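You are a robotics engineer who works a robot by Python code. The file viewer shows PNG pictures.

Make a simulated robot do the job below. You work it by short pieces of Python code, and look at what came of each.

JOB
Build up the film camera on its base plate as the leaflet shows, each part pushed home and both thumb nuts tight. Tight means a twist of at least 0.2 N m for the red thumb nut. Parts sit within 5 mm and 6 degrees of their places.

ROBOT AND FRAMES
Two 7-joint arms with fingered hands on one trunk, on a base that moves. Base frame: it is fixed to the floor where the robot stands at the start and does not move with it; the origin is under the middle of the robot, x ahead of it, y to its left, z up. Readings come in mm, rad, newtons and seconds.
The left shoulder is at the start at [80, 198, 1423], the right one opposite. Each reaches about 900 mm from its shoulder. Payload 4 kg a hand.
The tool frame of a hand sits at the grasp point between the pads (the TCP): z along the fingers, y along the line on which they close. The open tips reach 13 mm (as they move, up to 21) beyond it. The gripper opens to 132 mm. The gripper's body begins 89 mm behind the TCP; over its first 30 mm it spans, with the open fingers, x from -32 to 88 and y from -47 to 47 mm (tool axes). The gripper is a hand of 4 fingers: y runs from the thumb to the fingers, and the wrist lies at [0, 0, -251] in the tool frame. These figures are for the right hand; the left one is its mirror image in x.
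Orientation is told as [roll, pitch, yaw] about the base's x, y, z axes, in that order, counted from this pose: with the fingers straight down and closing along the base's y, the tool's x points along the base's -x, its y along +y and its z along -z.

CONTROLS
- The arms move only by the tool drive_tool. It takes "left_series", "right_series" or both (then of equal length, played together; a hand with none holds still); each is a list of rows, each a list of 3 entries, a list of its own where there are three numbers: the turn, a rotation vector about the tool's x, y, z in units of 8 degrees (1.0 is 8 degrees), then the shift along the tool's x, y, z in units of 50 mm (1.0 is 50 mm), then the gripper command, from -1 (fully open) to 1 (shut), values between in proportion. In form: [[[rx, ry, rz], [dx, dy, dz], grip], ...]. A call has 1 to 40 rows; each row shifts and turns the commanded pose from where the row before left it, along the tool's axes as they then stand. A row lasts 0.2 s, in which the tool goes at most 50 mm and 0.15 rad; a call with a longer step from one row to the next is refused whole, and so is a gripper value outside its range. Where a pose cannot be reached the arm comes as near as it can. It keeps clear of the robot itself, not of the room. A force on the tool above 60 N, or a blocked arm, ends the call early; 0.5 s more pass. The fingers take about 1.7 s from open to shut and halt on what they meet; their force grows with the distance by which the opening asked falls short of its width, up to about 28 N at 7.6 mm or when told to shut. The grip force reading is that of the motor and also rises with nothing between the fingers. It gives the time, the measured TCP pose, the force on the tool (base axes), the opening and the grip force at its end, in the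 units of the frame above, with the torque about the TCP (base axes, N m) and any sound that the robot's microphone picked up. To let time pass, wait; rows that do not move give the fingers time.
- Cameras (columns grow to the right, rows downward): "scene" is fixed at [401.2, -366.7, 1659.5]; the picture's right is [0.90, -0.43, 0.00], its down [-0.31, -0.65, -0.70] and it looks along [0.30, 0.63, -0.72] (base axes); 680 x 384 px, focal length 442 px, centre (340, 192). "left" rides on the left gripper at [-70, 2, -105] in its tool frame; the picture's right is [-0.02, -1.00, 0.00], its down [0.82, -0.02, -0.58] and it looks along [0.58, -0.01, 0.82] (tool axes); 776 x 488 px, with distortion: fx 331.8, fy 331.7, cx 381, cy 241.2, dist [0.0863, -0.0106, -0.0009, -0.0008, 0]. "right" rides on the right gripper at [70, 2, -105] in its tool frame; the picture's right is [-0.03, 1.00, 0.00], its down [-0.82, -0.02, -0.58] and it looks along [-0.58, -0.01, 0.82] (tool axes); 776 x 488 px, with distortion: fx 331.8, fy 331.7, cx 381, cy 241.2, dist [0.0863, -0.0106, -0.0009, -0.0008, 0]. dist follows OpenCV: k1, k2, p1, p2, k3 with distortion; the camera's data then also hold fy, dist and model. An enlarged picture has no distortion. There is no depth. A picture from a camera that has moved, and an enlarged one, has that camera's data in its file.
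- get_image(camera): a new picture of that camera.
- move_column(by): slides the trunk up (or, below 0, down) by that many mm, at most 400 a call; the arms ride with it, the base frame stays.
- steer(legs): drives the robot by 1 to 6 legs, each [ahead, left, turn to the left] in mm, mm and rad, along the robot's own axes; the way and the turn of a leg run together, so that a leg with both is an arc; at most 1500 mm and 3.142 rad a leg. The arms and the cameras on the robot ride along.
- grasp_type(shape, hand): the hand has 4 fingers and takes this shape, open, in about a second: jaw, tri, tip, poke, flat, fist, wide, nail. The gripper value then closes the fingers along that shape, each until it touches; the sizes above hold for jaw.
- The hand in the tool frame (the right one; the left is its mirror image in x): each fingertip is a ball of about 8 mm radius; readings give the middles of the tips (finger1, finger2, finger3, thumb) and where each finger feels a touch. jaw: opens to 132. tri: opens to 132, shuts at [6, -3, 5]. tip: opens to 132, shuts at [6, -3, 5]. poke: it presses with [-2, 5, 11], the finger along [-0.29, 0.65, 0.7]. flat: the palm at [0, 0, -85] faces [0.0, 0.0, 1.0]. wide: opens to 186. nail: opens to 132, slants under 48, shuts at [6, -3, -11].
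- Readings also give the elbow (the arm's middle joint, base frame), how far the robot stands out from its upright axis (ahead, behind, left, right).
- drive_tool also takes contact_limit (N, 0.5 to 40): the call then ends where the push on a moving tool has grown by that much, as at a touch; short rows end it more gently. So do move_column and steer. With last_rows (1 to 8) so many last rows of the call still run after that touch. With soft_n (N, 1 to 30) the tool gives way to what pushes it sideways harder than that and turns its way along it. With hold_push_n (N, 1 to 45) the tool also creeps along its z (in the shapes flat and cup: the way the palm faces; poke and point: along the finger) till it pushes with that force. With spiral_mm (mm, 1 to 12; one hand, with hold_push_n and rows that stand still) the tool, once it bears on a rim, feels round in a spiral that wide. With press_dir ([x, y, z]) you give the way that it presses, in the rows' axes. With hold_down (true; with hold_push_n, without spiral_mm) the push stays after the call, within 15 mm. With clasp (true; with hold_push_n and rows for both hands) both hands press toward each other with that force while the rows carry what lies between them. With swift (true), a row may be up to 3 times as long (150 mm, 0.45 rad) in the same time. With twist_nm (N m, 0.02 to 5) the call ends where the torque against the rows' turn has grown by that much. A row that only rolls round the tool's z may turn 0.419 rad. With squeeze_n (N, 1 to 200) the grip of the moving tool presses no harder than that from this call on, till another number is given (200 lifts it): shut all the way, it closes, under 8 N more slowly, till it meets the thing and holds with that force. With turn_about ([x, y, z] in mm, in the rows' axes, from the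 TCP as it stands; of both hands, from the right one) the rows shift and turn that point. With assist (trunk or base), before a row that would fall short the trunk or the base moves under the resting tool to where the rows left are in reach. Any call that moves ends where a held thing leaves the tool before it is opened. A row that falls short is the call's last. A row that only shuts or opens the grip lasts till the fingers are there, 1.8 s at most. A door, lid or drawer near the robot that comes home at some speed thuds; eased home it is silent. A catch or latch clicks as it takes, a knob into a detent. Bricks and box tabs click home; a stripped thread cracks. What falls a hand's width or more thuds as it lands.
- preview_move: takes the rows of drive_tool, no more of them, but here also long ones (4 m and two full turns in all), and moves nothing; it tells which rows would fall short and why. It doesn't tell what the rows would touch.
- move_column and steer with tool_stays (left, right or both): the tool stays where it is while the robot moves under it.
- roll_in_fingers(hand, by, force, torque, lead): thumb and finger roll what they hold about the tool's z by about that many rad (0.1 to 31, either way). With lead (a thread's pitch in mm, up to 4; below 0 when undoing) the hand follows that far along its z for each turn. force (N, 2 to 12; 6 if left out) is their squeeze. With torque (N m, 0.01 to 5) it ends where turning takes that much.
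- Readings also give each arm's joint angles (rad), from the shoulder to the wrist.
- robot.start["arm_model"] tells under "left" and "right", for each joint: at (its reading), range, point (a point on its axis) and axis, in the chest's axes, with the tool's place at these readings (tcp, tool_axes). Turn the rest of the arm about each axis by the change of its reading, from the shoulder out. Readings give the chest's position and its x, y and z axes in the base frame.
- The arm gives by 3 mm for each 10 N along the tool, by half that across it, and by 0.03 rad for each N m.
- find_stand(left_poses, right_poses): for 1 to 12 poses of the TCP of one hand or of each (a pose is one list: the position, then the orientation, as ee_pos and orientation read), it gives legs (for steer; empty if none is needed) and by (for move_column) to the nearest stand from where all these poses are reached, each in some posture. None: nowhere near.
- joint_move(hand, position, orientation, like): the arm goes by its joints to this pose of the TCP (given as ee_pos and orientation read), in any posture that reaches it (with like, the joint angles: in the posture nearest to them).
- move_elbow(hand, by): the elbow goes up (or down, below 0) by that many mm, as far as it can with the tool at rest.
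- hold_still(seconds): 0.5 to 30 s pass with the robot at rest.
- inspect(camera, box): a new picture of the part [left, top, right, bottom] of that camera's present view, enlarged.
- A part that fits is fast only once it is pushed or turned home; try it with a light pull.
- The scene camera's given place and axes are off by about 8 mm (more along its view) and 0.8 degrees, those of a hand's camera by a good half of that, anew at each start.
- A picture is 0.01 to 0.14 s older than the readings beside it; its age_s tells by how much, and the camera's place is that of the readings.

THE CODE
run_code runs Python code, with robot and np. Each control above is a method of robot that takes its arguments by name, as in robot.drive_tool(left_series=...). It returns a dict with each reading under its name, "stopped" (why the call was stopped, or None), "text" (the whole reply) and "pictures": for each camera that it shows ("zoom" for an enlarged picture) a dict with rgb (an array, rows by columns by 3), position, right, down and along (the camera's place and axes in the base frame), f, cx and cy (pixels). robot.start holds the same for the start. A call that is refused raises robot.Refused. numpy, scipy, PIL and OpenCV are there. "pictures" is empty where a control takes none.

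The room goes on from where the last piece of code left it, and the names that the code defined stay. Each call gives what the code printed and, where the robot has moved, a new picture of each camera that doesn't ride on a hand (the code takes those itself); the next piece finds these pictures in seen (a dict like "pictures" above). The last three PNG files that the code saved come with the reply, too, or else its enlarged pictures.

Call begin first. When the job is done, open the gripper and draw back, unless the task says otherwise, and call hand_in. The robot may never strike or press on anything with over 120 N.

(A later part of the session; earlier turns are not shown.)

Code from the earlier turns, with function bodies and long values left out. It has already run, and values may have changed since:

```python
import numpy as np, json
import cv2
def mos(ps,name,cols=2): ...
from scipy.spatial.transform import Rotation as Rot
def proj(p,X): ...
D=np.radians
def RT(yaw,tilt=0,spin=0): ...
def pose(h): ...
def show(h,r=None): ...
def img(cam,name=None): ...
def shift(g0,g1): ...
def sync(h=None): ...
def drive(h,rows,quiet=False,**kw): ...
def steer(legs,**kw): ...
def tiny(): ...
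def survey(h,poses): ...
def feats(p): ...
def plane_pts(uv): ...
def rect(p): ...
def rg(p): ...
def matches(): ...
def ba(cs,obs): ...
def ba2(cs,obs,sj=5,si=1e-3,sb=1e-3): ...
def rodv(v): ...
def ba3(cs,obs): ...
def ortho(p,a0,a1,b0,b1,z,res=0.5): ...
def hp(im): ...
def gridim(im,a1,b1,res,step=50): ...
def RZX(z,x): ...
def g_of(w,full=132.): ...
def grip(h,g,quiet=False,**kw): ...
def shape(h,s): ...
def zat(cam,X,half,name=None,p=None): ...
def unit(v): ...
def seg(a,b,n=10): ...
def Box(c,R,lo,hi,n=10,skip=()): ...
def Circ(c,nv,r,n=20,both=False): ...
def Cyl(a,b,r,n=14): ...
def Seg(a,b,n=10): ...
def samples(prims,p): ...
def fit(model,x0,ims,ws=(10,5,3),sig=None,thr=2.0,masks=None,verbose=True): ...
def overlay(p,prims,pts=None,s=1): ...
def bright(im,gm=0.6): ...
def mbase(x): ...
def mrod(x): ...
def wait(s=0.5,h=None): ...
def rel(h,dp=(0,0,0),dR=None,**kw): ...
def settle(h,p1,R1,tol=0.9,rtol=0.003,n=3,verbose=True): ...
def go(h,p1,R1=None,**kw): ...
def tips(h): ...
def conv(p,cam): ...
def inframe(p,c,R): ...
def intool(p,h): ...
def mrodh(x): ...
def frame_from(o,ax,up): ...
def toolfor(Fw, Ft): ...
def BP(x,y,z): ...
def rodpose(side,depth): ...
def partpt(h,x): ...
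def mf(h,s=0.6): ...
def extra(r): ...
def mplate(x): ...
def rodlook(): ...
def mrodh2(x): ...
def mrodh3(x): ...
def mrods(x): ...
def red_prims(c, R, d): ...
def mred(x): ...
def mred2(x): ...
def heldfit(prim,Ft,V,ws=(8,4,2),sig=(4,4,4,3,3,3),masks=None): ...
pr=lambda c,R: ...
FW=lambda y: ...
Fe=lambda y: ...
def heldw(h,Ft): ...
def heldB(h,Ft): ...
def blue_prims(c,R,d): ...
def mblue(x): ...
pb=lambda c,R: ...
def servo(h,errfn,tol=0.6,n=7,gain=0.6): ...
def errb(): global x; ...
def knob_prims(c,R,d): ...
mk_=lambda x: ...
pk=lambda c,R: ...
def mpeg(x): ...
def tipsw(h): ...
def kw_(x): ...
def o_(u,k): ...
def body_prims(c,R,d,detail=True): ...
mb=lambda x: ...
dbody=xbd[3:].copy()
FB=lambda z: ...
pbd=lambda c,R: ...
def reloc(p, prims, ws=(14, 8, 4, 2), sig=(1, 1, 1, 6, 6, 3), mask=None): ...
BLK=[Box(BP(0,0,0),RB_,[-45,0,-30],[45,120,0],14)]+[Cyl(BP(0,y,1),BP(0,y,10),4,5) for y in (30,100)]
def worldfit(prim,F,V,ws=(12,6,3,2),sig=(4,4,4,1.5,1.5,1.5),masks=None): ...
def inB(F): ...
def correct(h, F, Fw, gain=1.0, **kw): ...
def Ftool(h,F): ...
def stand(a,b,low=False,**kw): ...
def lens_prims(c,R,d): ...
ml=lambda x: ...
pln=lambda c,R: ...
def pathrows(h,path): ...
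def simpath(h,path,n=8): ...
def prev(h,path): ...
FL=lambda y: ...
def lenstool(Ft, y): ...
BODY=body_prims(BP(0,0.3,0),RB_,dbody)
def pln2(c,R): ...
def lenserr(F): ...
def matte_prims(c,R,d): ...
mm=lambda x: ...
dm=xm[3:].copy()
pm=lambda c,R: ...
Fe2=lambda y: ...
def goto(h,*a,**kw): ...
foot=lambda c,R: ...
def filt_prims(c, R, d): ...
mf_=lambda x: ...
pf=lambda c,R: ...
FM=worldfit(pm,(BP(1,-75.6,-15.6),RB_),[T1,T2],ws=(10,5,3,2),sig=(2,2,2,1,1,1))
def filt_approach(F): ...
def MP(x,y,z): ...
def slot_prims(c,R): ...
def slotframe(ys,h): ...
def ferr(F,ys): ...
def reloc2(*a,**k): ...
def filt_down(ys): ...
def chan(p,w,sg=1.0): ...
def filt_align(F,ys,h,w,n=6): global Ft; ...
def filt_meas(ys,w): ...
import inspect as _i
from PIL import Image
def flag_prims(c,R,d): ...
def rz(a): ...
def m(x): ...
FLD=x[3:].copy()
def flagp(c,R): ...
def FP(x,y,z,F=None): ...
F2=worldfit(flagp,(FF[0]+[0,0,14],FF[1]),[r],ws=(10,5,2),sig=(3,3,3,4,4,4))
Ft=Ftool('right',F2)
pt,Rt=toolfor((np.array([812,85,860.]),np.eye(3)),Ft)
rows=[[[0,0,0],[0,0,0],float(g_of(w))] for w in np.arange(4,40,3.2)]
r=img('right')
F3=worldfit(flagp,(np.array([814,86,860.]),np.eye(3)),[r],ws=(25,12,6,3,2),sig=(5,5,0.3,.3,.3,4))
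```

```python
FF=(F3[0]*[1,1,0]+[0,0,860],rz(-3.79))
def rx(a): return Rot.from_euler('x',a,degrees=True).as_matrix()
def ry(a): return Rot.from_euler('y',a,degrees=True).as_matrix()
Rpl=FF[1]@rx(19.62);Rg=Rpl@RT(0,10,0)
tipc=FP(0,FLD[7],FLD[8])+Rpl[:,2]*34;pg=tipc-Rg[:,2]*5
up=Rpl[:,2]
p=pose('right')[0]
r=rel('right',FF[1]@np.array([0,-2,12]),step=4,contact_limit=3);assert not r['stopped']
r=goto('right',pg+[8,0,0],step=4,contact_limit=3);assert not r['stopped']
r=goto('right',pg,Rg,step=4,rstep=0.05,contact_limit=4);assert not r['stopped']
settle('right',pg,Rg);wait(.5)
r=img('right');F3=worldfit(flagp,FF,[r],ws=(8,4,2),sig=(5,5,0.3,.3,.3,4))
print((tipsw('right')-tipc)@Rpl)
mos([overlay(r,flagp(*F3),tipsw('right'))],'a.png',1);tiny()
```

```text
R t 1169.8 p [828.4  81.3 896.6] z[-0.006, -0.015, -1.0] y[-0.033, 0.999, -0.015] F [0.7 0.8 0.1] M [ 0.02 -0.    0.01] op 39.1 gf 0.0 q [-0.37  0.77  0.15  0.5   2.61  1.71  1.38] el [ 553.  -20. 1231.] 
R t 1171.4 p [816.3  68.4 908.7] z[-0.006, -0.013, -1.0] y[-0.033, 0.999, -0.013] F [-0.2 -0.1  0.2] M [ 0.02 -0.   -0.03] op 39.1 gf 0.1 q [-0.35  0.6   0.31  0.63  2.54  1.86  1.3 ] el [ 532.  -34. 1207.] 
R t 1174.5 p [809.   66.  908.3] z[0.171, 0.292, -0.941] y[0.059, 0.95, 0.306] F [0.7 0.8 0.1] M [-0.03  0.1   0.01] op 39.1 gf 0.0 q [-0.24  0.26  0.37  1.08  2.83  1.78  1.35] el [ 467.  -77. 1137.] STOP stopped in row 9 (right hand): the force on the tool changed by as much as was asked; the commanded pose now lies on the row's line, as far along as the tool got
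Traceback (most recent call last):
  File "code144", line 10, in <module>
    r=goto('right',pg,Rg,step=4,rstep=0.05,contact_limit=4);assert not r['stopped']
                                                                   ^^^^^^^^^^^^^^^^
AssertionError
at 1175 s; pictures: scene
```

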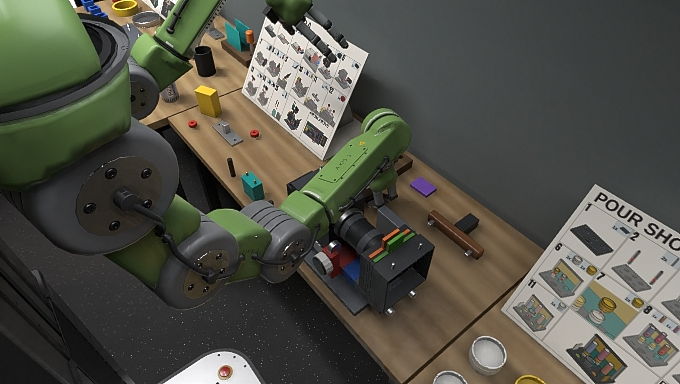

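```python
print(mf('right'))
Rg=Rpl@RT(0,0,0);tipc=FP(8,FLD[7],FLD[8])+Rpl[:,2]*34;pg=tipc-Rg[:,2]*5
r=goto('right',pg,Rg,step=4,rstep=0.05,contact_limit=5);wait(.5)
r=img('right');F3=worldfit(flagp,FF,[r],ws=(8,4,2),sig=(5,5,0.3,.3,.3,4))
print((tipsw('right')-tipc)@Rpl)
s1=zat('scene',BP(0,0,90),170)
mos([overlay(r,flagp(*F3),tipsw('right')),s1],'a.png');tiny()
print(dbody); print(BODY, BLK)
```

```text
[ 0.49 -0.15  0.13]
R t 1176.8 p [820.4  69.4 909.3] z[0.026, 0.325, -0.945] y[0.058, 0.944, 0.326] F [-0.1  0.2  1.3] M [-0.   -0.01 -0.02] op 39.1 gf 0.1 q [-0.21  0.48  0.27  0.91  2.86  1.89  1.24] el [ 511.  -76. 1161.] 
fit [-0.24  0.34 -0.64  0.11  0.15 -0.15] sd [0.1  0.13 0.18 0.11 0.08 0.08] n 156 inl 134
[[-16.23  28.41  -1.91]
 [ 18.87  28.79  -0.19]
 [ 18.39 -25.83  -2.03]
 [-17.82 -25.79  -0.96]]
[ 89.63 119.26 109.79  69.71  33.05  24.05  11.08  17.99  15.15 105.01  19.93 -30.95  59.87  10.8   40.68]
[<function Box.<locals>.f at 0x7f43ae752de0>, <function Circ.<locals>.f at 0x7f43ae79a840>, <function Circ.<locals>.f at 0x7f43ae79a3e0>, <function Cyl.<locals>.f at 0x7f43ae799800>, <function Circ.<locals>.f at 0x7f43ae79a520>, <function Cyl.<locals>.f at 0x7f43ae79ac00>, <function Circ.<locals>.f at 0x7f43ae79ab60>, <function Seg.<locals>.<lambda> at 0x7f43ae79b560>, <function Seg.<locals>.<lambda> at 0x7f43ae7998a0>, <function Seg.<locals>.<lambda> at 0x7f43ae79afc0>, <function Seg.<locals>.<lambda> at 0x7f43ae79a5c0>] [<function Box.<locals>.f at 0x7f43aefff600>, <function Cyl.<locals>.f at 0x7f43aefff9c0>, <function Cyl.<locals>.f at 0x7f43aeffee80>]
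at 1177 s; pictures: scene, a.png, t.png
```

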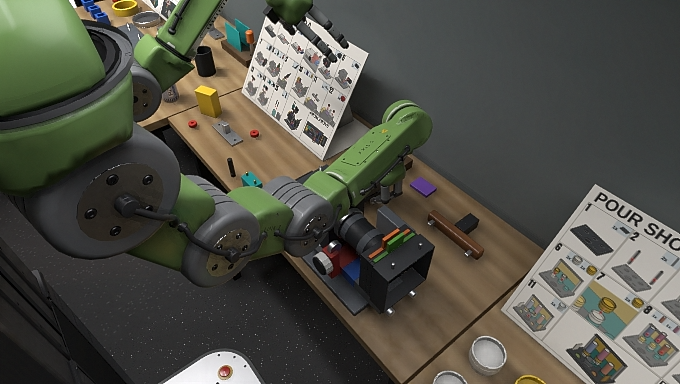

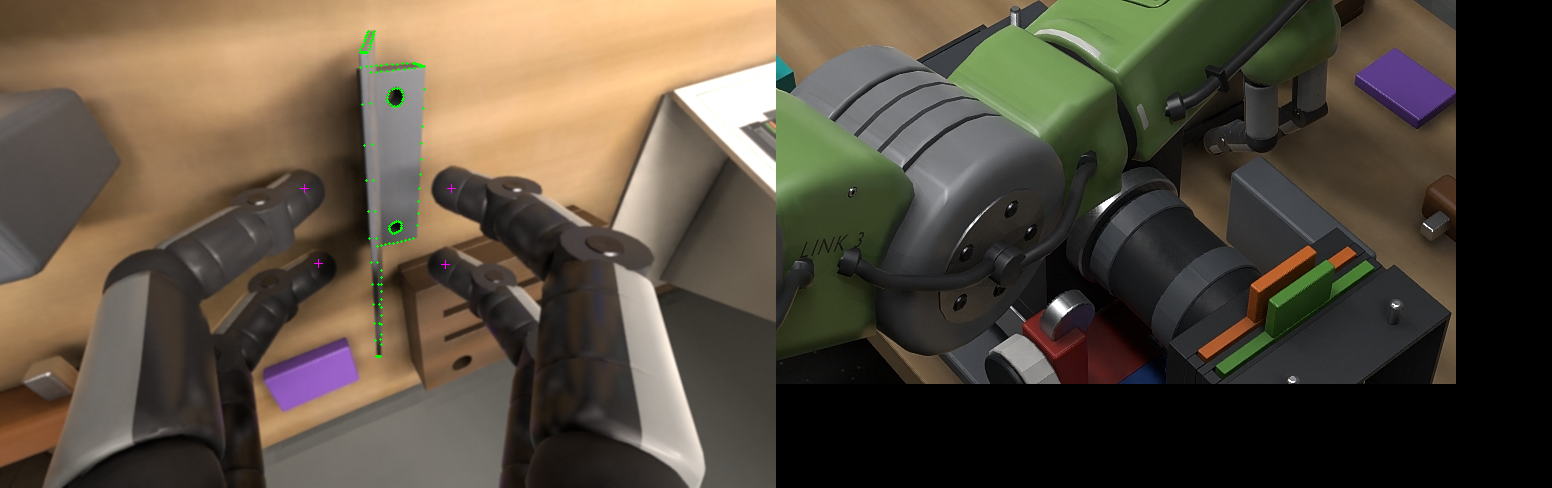

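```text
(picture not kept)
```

```python
FF=(F3[0]*[1,1,0]+[0,0,860],F3[1])
r=rel('right',-Rpl[:,1]*1.0,step=2,quiet=True)
grip('right',g_of(14),quiet=True)
r=grip('right',1,squeeze_n=12);wait(0.5)
r=grip('right',1,squeeze_n=22);wait(0.5)
print((tipsw('right')-tipc)@Rpl)
rel('right',[5,0,40],step=6);wait(0.5);print(mf('right'))
r=img('right');F3=worldfit(flagp,(FF[0]+[5,0,40],FF[1]),[r],ws=(10,5,2),sig=(3,3,3,4,4,4))
Ft=Ftool('right',F3);print(Ft)
wait(3);r2=img('right');F4=worldfit(flagp,F3,[r2],ws=(4,2),sig=(3,3,3,4,4,4))
mos([overlay(r,flagp(*F3),tipsw('right')),overlay(r2,flagp(*F3))],'a.png');tiny()
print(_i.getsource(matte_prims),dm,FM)
```

```text
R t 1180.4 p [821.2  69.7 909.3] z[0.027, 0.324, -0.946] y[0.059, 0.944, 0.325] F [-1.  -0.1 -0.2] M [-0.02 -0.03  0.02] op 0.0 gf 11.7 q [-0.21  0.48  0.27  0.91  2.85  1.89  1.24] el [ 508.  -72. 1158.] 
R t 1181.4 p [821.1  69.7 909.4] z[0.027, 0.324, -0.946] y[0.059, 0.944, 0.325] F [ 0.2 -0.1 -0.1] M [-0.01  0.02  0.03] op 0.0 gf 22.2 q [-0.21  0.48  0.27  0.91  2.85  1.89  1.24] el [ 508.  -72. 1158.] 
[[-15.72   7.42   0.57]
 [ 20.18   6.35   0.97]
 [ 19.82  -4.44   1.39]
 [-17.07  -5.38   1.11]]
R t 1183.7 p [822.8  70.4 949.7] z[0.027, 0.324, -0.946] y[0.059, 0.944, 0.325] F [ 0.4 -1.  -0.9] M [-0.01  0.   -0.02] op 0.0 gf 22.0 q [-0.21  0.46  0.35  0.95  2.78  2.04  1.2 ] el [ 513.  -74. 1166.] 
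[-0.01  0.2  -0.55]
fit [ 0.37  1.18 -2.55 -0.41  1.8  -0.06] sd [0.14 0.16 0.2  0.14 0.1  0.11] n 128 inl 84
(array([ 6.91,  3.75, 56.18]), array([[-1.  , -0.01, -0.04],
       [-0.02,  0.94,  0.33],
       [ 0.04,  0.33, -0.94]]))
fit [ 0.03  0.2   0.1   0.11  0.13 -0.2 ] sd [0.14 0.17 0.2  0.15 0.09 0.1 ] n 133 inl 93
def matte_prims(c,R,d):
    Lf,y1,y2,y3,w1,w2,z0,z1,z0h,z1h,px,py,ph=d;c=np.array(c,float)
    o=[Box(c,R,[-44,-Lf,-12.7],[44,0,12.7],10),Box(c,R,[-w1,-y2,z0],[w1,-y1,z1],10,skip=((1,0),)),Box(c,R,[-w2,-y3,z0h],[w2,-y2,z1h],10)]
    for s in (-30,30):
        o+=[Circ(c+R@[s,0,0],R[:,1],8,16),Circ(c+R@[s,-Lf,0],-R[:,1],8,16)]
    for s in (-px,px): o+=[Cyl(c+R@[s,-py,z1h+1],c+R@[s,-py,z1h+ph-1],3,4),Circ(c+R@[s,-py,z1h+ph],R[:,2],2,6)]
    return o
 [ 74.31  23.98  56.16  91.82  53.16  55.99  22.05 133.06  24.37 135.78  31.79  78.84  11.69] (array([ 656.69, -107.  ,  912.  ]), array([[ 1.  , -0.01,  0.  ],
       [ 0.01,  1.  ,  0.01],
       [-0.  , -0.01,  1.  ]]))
at 1188 s; pictures: scene, a.png, t.png
```

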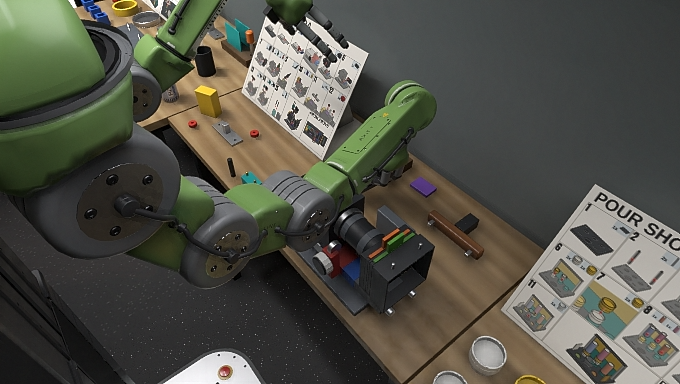

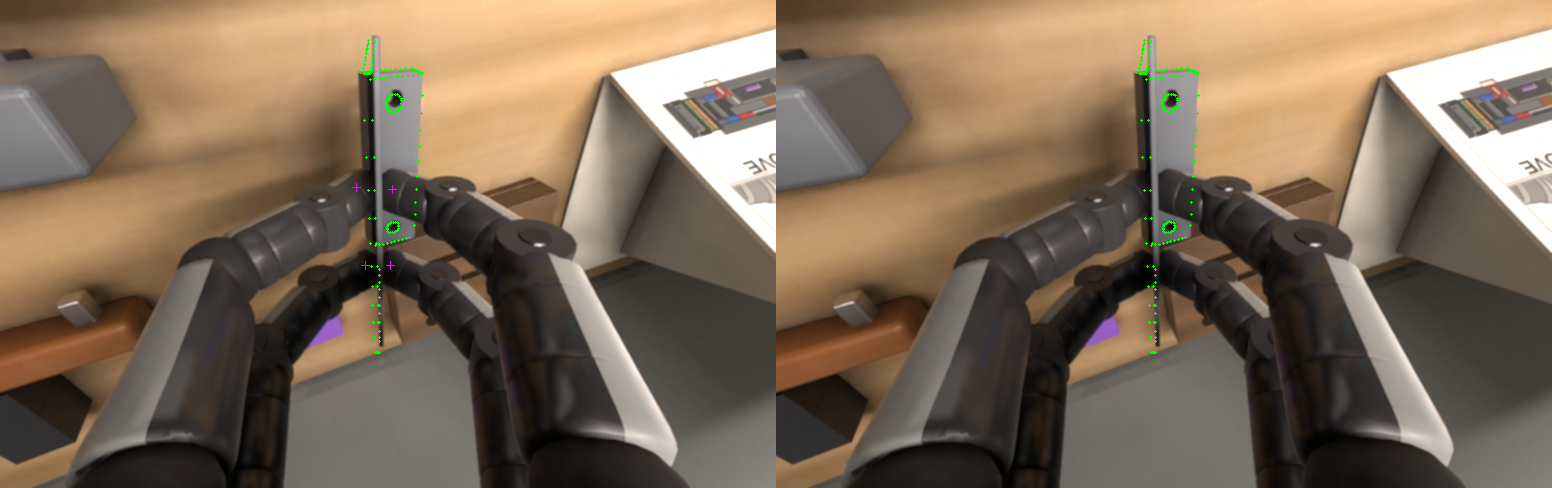

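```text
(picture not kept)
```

```python
Fw=(MP(0,-78.84,135.78),FM[1]);pt,Rt=toolfor(Fw,Ft);print(Fw[0],pt)
goto('right',[830,60,1150],step=20)
stand(130,30);sync('right');sync('left');show('right')
prev('right',[([700,-120,1160],Rt),(pt+[0,0,45],Rt),(pt,Rt)])
tiny()
```

```text
[ 657.64 -184.78 1048.39] [ 662.9  -206.5  1100.53]
R t 1190.4 p [ 832.4   62.7 1148.1] z[0.027, 0.324, -0.946] y[0.061, 0.944, 0.325] F [-0.1  0.  -0.3] M [-0.03 -0.    0.03] op 0.0 gf 21.9 q [-0.19  0.53  0.76  0.84  2.36  2.69  0.86] el [ 549.  -70. 1256.] 
base [125.2   31.85   0.21] None chest [ 125.95   29.   1413.9 ]
R t 1192.2 p [ 734.9   16.9 1149.7] z[0.025, 0.33, -0.944] y[0.05, 0.942, 0.331] F [0.7 1.6 0.4] M [-0.04  0.03  0.03] op 0.0 gf 22.1 q [-0.19  0.53  0.76  0.84  2.36  2.69  0.86] el [ 461. -120. 1255.] 
  sim [ 700. -120. 1160.] [0.07 0.21 1.3  0.58 2.25 2.83 0.4 ] el [ 410. -182. 1277.] err 0.000
  sim [ 662.9  -206.5  1145.53] [0.26 0.04 1.52 0.46 2.24 2.83 0.19] el [ 375. -214. 1281.] err 0.001
  sim [ 662.9  -206.5  1100.53] [0.26 0.   1.36 0.63 2.33 2.73 0.27] el [ 372. -213. 1246.] err 0.000
6 every row is in reach
at 1192 s; pictures: scene, t.png
```

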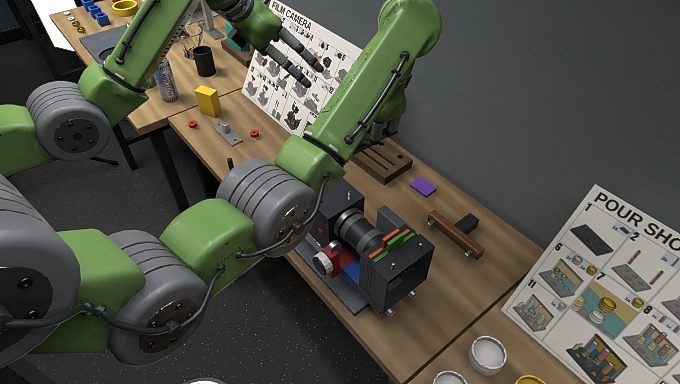

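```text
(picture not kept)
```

```python
goto('right',[700,-120,1160],Rt,step=20,quiet=True)
goto('right',pt+[0,0,50],Rt,step=15,quiet=True)
go('right',pt+[0,0,24],Rt,step=8);wait(0.5)
Fh=heldw('right',Ft)
r=img('right');z1=zat('right',Fh[0]+[-10,0,10],60,p=r);s1=zat('scene',Fh[0]+[0,0,15],90)
mos([overlay(z1,flagp(*Fh)+pm(*FM)),overlay(s1,flagp(*Fh)+pm(*FM)),r,z1],'a.png');tiny()
```

```text
R t 1199.7 p [ 662.3 -206.5 1125.1] z[0.034, 0.331, -0.943] y[-0.026, 0.943, 0.33] F [-0.6 -0.3 -0.8] M [-0.03  0.02  0.  ] op 0.0 gf 22.2 q [ 0.28 -0.04  1.49  0.52  2.38  2.68  0.3 ] el [ 366. -208. 1278.]
at 1200 s; pictures: scene, a.png, t.png
```

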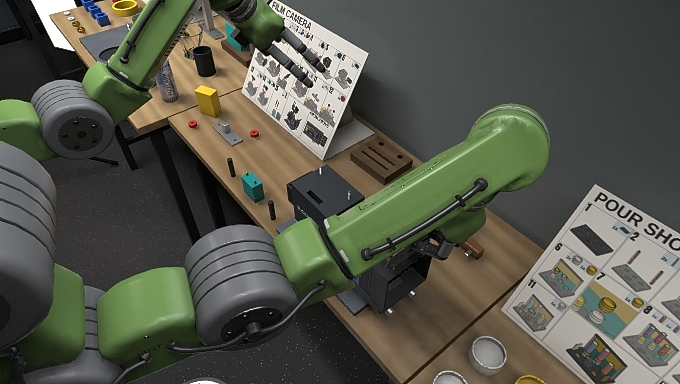

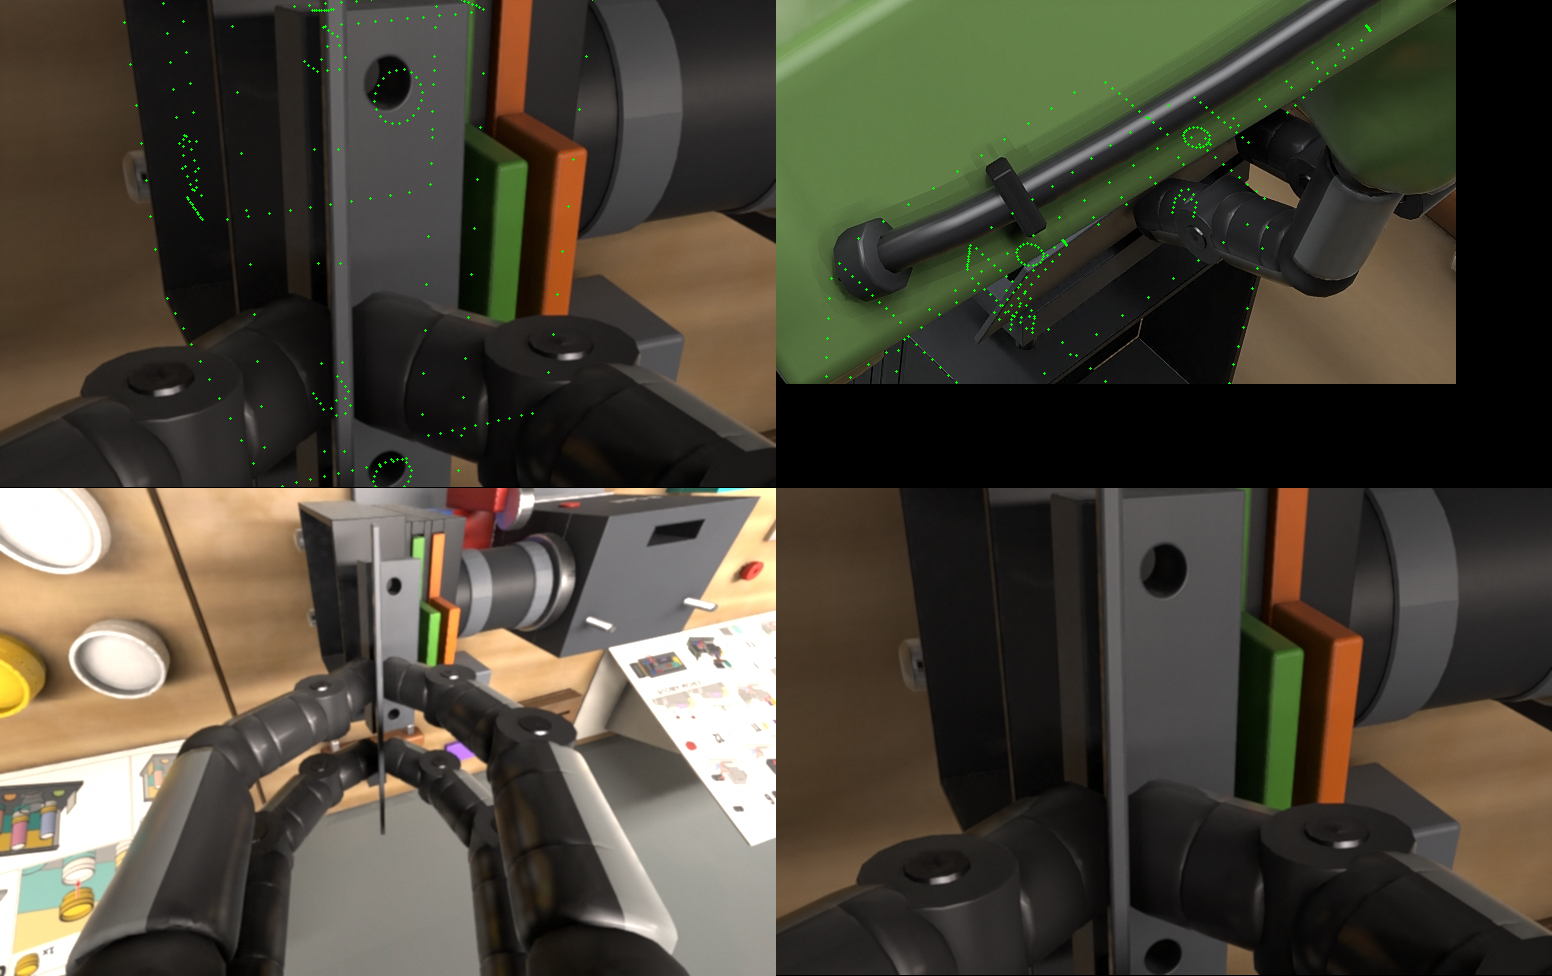

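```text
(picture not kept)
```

```python
show('left')
path=[([720,180,1220],RT(-20,25,70)),([680,100,1200],RT(-60,25,150)),([640,-20,1150],RT(-80,30,180))]
prev('left',path)
```

```text
L t 1200.2 p [ 719.   227.5 1212.4] z[0.571, 0.01, -0.821] y[-0.013, 1.0, 0.003] F [0.6 0.2 0.9] M [ 0.03 -0.02  0.  ] op 131.6 gf 0.1 q [-0.02 -0.36  1.58  1.06  0.68 -2.06  2.28] el [ 317.  228. 1250.] 
  sim [ 720.  180. 1220.] [-0.03 -0.05  1.45  0.91  1.07 -2.43  1.03] el [ 371.  223. 1268.] err 0.000
  sim [ 680.  100. 1200.] [-0.09  0.03  1.21  1.09  1.64 -2.8  -0.53] el [ 383.  213. 1241.] err 0.000
  sim [ 640.  -20. 1150.] [-0.3   0.15  0.75  1.41  1.65 -2.68 -1.25] el [ 380.  176. 1187.] err 0.000
24 every row is in reach
at 1200 s; pictures: scene
```

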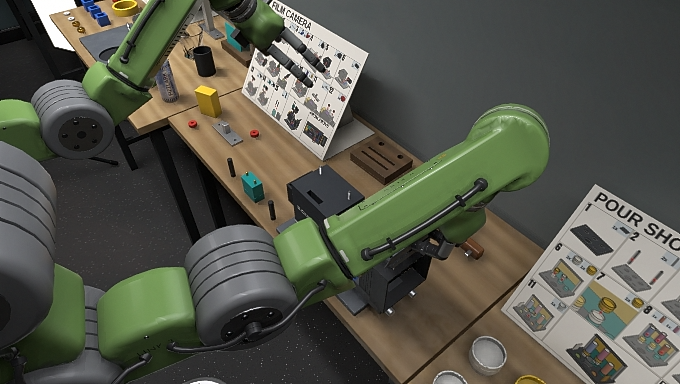

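```python
for p_,R_ in path: goto('left',p_,R_,quiet=True)
show('left');wait(0.8)
Fh=heldw('right',Ft)
l=img('left');zl=zat('left',Fh[0]+[0,0,5],80,p=l)
z1=zat('right',Fh[0]+[-10,0,10],70)
mos([overlay(zl,flagp(*Fh)+pm(*FM)),zl,l,z1],'a.png');tiny()
```

```text
L t 1210.3 p [ 639.3  -19.8 1148. ] z[0.087, -0.495, -0.864] y[-0.985, -0.175, 0.002] F [0.3 0.7 0.8] M [ 0.01 -0.02  0.01] op 131.6 gf 0.0 q [-0.3   0.01  1.01  1.22  1.48 -2.5  -1.44] el [ 362.  186. 1207.]
at 1211 s; pictures: scene, a.png, t.png
```

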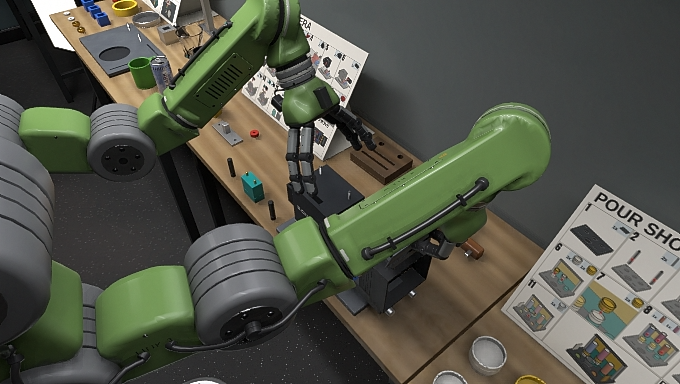

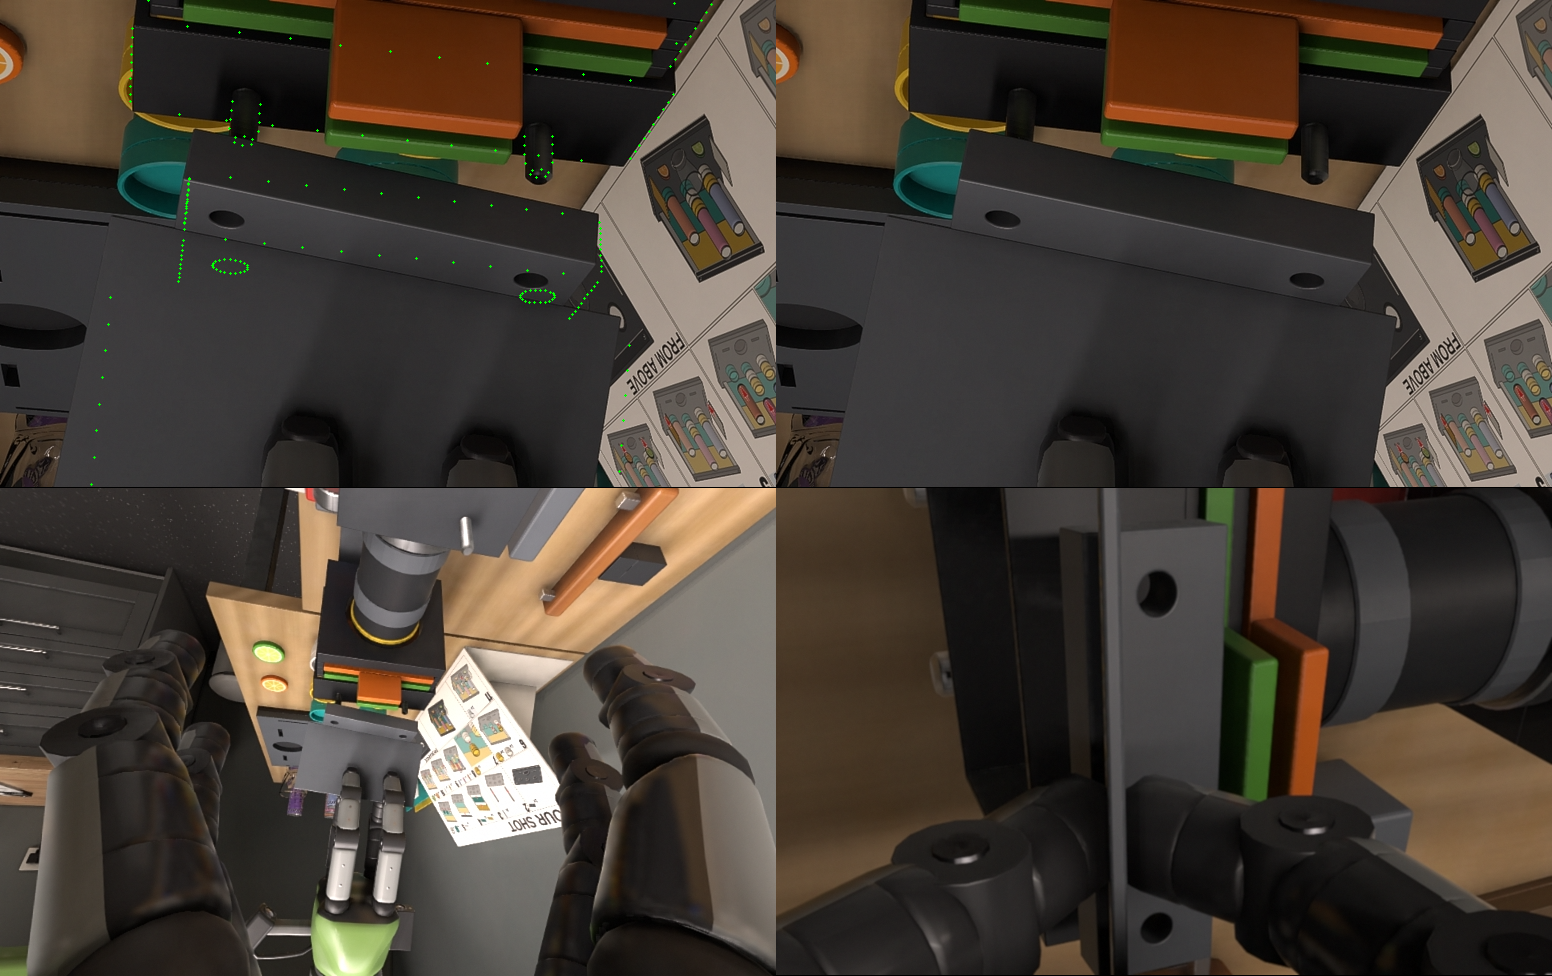

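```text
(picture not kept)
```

```python
from scipy.optimize import least_squares
def ptfit(F,obs,sig=(20,20,20,15,15,15)):
    # obs: list of (picture, local point, uv)
    def mk(x): return (F[0]+x[:3],rodv(D(x[3:]))@F[1])
    def res(x):
        G=mk(x);return np.concatenate([proj(p,G[0]+G[1]@np.array(X,float))[0]-np.array(uv) for p,X,uv in obs]+[x/np.array(sig)])
    s=least_squares(res,np.zeros(6));print('ptfit',s.x.round(2),'res',s.fun[:-6].round(1));return mk(s.x)
grip('right',1,squeeze_n=14,quiet=True)
t=13.37
Fn=ptfit(Fh,[(zl,(-31.74,0,t),(226,218)),(zl,(31.74,0,t),(530,280)),(zl,(-41.5,12.8,0),(194,130)),(zl,(41.5,12.8,0),(598,214)),(z1,(-31.74,0,t),(380,105)),(z1,(31.74,0,t),(380,439)),(z1,(-41.5,12.8,t),(447,38))])
Fn=worldfit(flagp,Fn,[zl,z1],ws=(5,3,2))
def inM(F): return FM[1].T@(F[0]-FM[0]),np.degrees(Rot.from_matrix(FM[1].T@F[1]).as_rotvec())
print(inM(Fn),Ftool('right',Fn))
zl2=zat('left',Fh[0]+[0,0,5],80);z2=zat('right',Fh[0]+[-10,0,10],70)
Fn2=worldfit(flagp,Fn,[zl2,z2],ws=(5,3,2));print(inM(Fn2))
mos([overlay(zl2,flagp(*Fn2)+pm(*FM)),overlay(z2,flagp(*Fn2)+pm(*FM))],'a.png');tiny()
```

```text
ptfit [ 0.82  0.11 -6.34  4.45 -5.3  -1.14] res [ 5.9  6.1  2.4  3.2  6.2 -0.3  3.7 -1.6 -3.7 -4.4 -1.6 -5.1  3.4 -6.4]
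fit [ 0.82  0.46  0.34  0.4  -0.1  -0.42] sd [0.04 0.07 0.05 0.12 0.11 0.1 ] n 114 inl 78
(array([  1.1 , -78.14, 156.89]), array([ 5.15, -5.51, -1.67])) (array([ 5.73,  3.51, 59.12]), array([[-1.  , -0.03,  0.06],
       [-0.02,  0.97,  0.25],
       [-0.06,  0.25, -0.97]]))
fit [-0.58 -0.15 -0.7  -0.91  0.11  0.08] sd [0.06 0.08 0.06 0.13 0.1  0.14] n 85 inl 42
(array([  0.52, -78.28, 156.19]), array([ 4.24, -5.4 , -1.55]))
at 1213 s; pictures: scene, a.png, t.png
```

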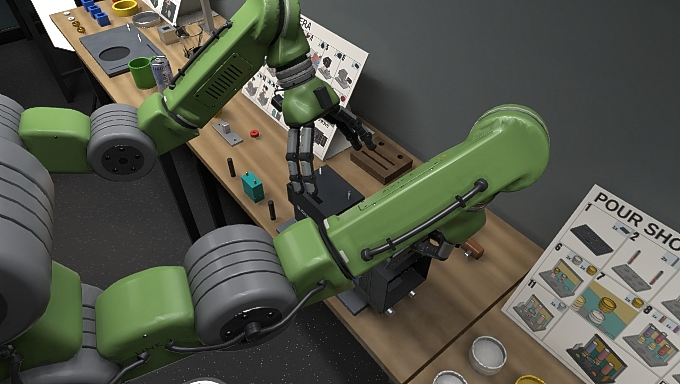

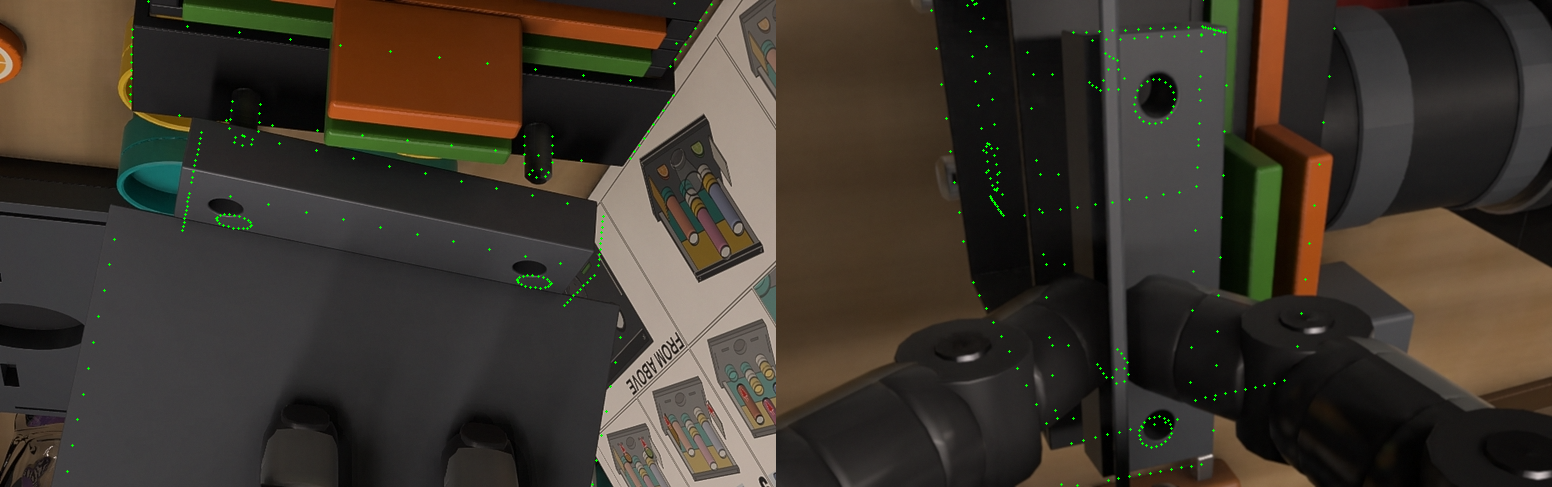

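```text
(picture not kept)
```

```python
def big(p,name,g=0.6,s=2):
    im=(255*(p['rgb']/255.)**g).astype(np.uint8);im=cv2.resize(im,None,fx=s,fy=s,interpolation=cv2.INTER_CUBIC);Image.fromarray(im).save(name)
big(zl2,'a.png');big(z2,'b.png')
```

```text
at 1213 s; pictures: a.png, b.png
```

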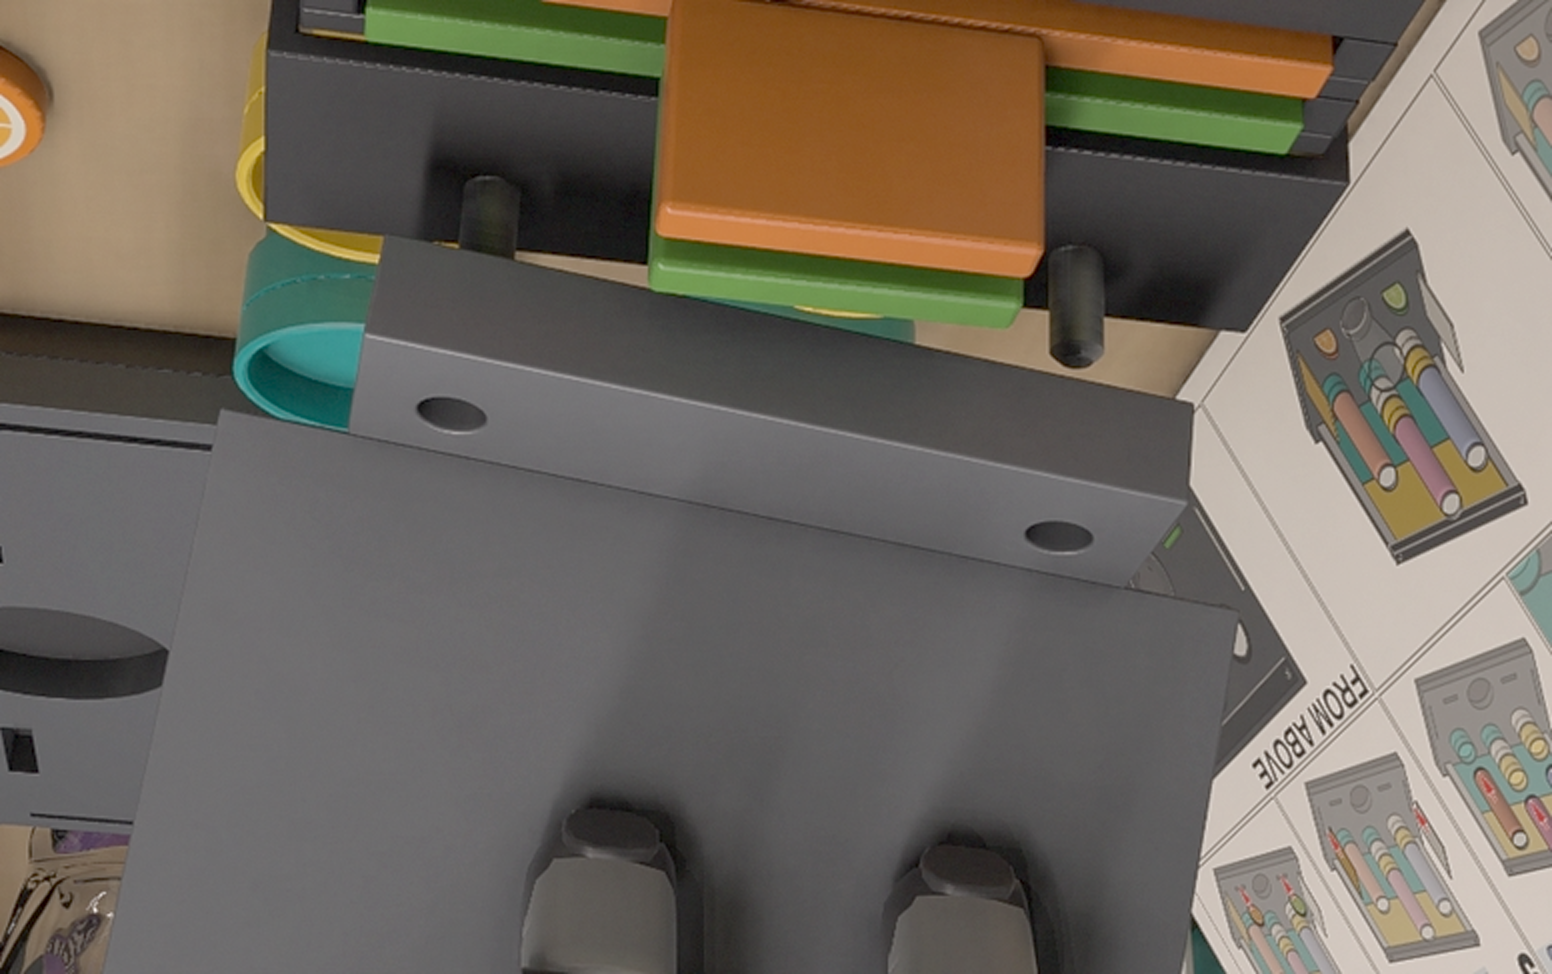

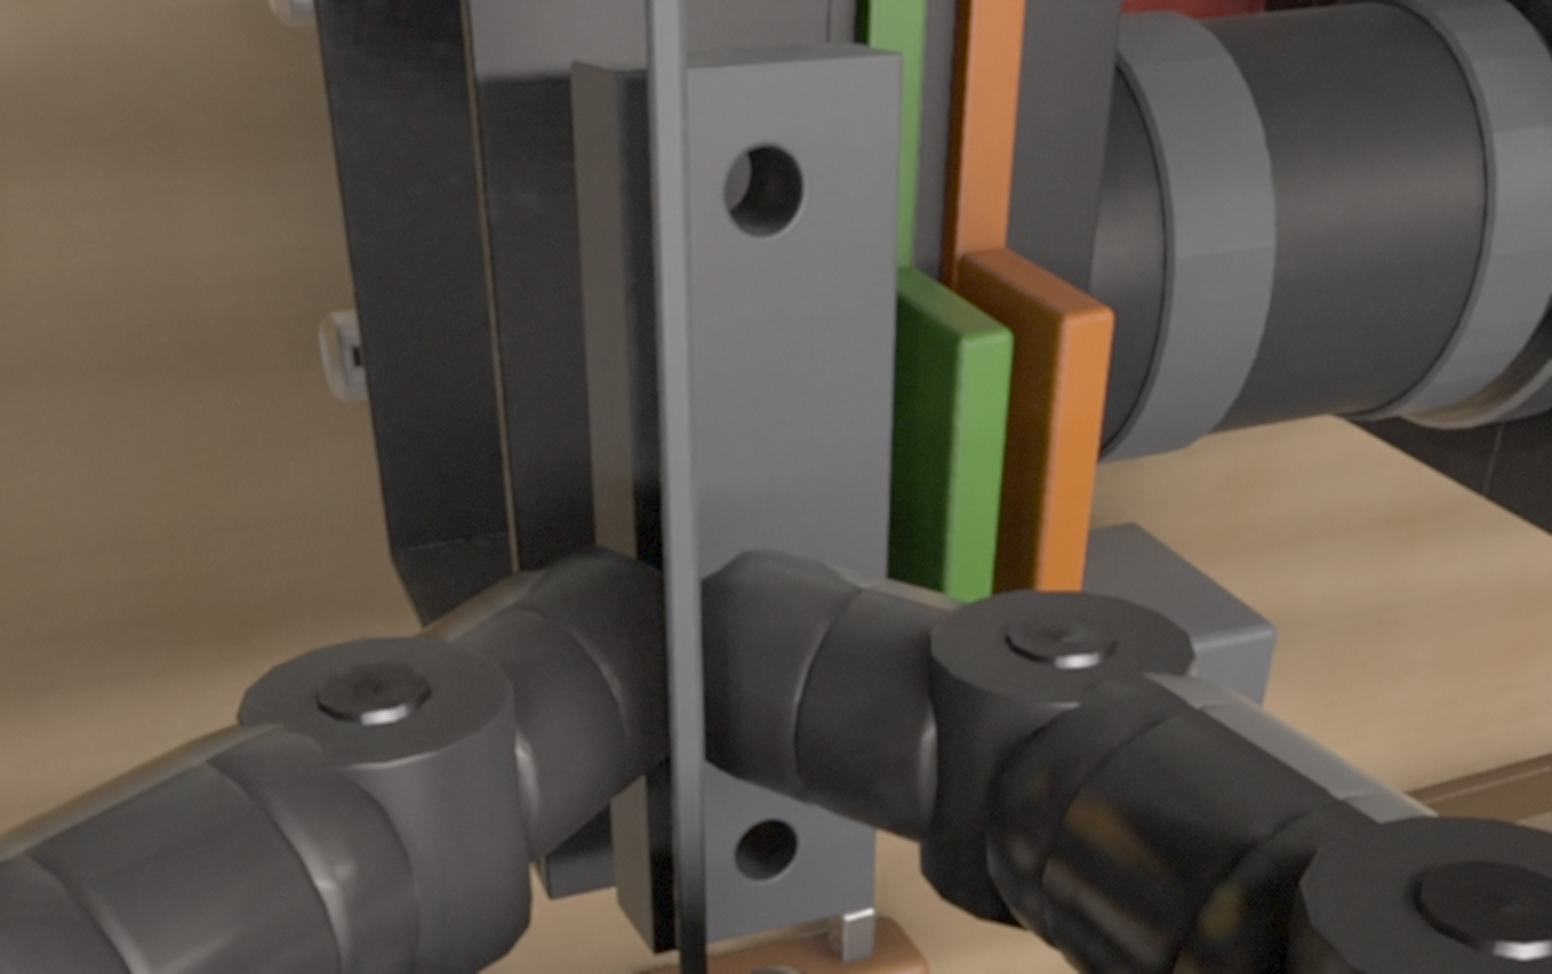

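```python
def bundle(objs,obs,camsig=(1.0,0.25),pxsig=0.7,verbose=True):
    # objs: name -> (F,(sig_mm,sig_deg)); obs: (pic,name,local,uv)
    names=list(objs);pics=[]
    for o in obs:
        if not any(o[0] is q for q in pics):pics.append(o[0])
    def fr(x): return {n:(objs[n][0][0]+x[6*i:6*i+3],rodv(D(x[6*i+3:6*i+6]))@objs[n][0][1]) for i,n in enumerate(names)}
    k0=6*len(names)
    def cams(x):
        out=[]
        for j,p in enumerate(pics):
            y=x[k0+6*j:k0+6*j+6];dR=rodv(D(y[3:]));q=dict(p);q['position']=p['position']+y[:3]
            for k in('right','down','along'):q[k]=dR@p[k]
            out.append(q)
        return out
    sg=np.concatenate([np.repeat(objs[n][1],3) if len(objs[n][1])==2 else np.array(objs[n][1],float) for n in names]+[np.repeat(camsig,3)]*len(pics))
    def res(x):
        G=fr(x);C=cams(x);o=[]
        for p,n,X,uv in obs:
            q=C[[p is r for r in pics].index(True)];o.append((proj(q,G[n][0]+G[n][1]@np.array(X,float))[0]-np.array(uv))/pxsig)
        return np.concatenate(o+[x/sg])
    s=least_squares(res,np.zeros(len(sg)),loss='soft_l1',f_scale=2)
    if verbose: print('bundle',s.x.round(2).reshape(-1,6).tolist(),'res',(s.fun[:2*len(obs)]*pxsig).round(1).tolist())
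    return fr(s.x),cams(s.x)
def h2(u,v,s=2): return ((u+.5)/s-.5,(v+.5)/s-.5)
def relF(A,B): return A[1].T@(B[0]-A[0]),np.degrees(Rot.from_matrix(A[1].T@B[1]).as_rotvec())
hz=135.78
obs=[(zl2,'m',(-56,-56.16,hz),h2(269,52)),(zl2,'m',(56,-56.16,hz),h2(1348,181)),(zl2,'m',(-56,-91.82,hz),h2(265,221)),(zl2,'m',(56,-91.82,hz),h2(1245,331)),(zl2,'m',(31.79,-78.84,hz+11.8),h2(1076,358)),(zl2,'m',(-31.79,-78.84,hz),h2(490,187)),(zl2,'m',(31.79,-78.84,hz),h2(1077,256)),
(zl2,'f',(-31.74,0,t),h2(451,414)),(zl2,'f',(31.74,0,t),h2(1058,536)),(zl2,'f',(-41.6,12.8,0),h2(384,235)),(zl2,'f',(41.6,12.8,0),h2(1192,404)),(zl2,'f',(-41.6,12.8,t),h2(365,335)),(zl2,'f',(41.6,12.8,t),h2(1186,503)),
(z2,'f',(-31.74,0,t),h2(763,190)),(z2,'f',(31.74,0,t),h2(765,850)),(z2,'f',(-41.6,12.8,t),h2(900,55)),(z2,'f',(-41.6,-12.8,t),h2(612,69)),(z2,'f',(-41.6,-12.8,0),h2(572,61)),(z2,'f',(41.6,-12.8,t),h2(656,951)),(z2,'f',(41.6,12.8,t),h2(874,908)),(z2,'m',(56,-91.82,hz),h2(550,897))]
G,C=bundle({'m':(FM,(1,.4)),'f':(Fn2,(10,10))},obs)
print(relF(G['m'],G['f']))
```

```text
bundle [[0.37, 0.23, 0.06, 1.12, 0.06, -0.06], [-1.47, -0.17, -3.16, -4.49, -0.39, 0.04], [0.39, -0.2, -0.23, 0.1, -0.03, -0.07], [-0.78, -0.03, 0.2, -0.49, 0.14, 0.32]] res [-0.9, -1.0, 2.2, 0.1, -1.0, 0.5, 0.7, 0.1, -1.2, -3.1, 2.5, 1.4, -2.1, -0.0, 1.3, 0.6, -1.4, 0.9, 3.4, -7.4, 0.2, -6.6, 0.1, 1.2, -1.2, 1.8, -0.4, 0.7, 0.6, -1.6, 1.3, -0.4, 0.6, 1.4, -2.3, -0.8, -1.4, 0.3, 0.9, -1.4, -0.4, 1.5]
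(array([ -1.37, -75.62, 154.48]), array([-1.37, -5.86, -1.18]))
at 1213 s; pictures: none, as the robot has not moved
```

```python
obs=[(p,n,(X[0],X[1],-1.3) if (n=='f' and X[2]==0) else X,uv) for p,n,X,uv in obs]
G,C=bundle({'m':(FM,(1,.2)),'f':(Fn2,(10,10))},obs)
print(relF(G['m'],G['f']))
Ft=Ftool('right',G['f']);FM2=G['m']
def MP2(x,y,z): return FM2[0]+FM2[1]@np.array([x,y,z],float)
Fw=(MP2(0,-78.84,135.78+19),FM2[1])
correct('right',heldw('right',Ft),Fw,step=3,rstep=0.04)
for i in range(2):
    Fh=heldw('right',Ft);e=Fw[0]-Fh[0];print(relF(FM2,Fh))
    if np.linalg.norm(e[:2])>0.7: rel('right',e*0.7,quiet=True,check=False)
wait(0.5);Fh=heldw('right',Ft);print(relF(FM2,Fh))
zl2=zat('left',Fh[0]+[0,0,0],75);z2=zat('right',Fh[0]+[-10,0,10],80)
big(zl2,'a.png');big(z2,'b.png');tiny()
```

```text
bundle [[0.43, -0.37, -0.18, 0.76, 0.03, -0.04], [-1.45, 0.05, -2.92, -4.53, -0.43, 0.09], [0.31, 0.31, -0.26, 0.03, -0.04, -0.06], [-0.76, 0.06, 0.47, -0.48, 0.12, 0.39]] res [-0.8, -1.5, 2.1, -0.3, -1.0, 0.7, 0.7, 0.4, -1.2, -3.2, 2.5, 1.4, -2.2, 0.0, 1.2, 0.6, -1.6, 0.9, 4.6, -12.9, 0.4, -12.0, -0.0, 1.3, -1.5, 1.9, -0.4, 0.8, 0.6, -1.6, 1.3, -0.2, 0.7, 1.5, -4.3, -1.2, -1.3, 0.3, 0.9, -1.4, -0.3, 1.7]
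(array([ -1.36, -75.78, 154.47]), array([-1.04, -5.87, -1.16]))
(array([ -0.56, -81.19, 153.96]), array([-0.09, -0.18, -0.05]))
(array([ -0.86, -78.63, 155.68]), array([-0.21, -0.24, -0.04]))
(array([  0.47, -78.66, 154.99]), array([-0.21, -0.24, -0.04]))
at 1215 s; pictures: scene, a.png, b.png, t.png
```

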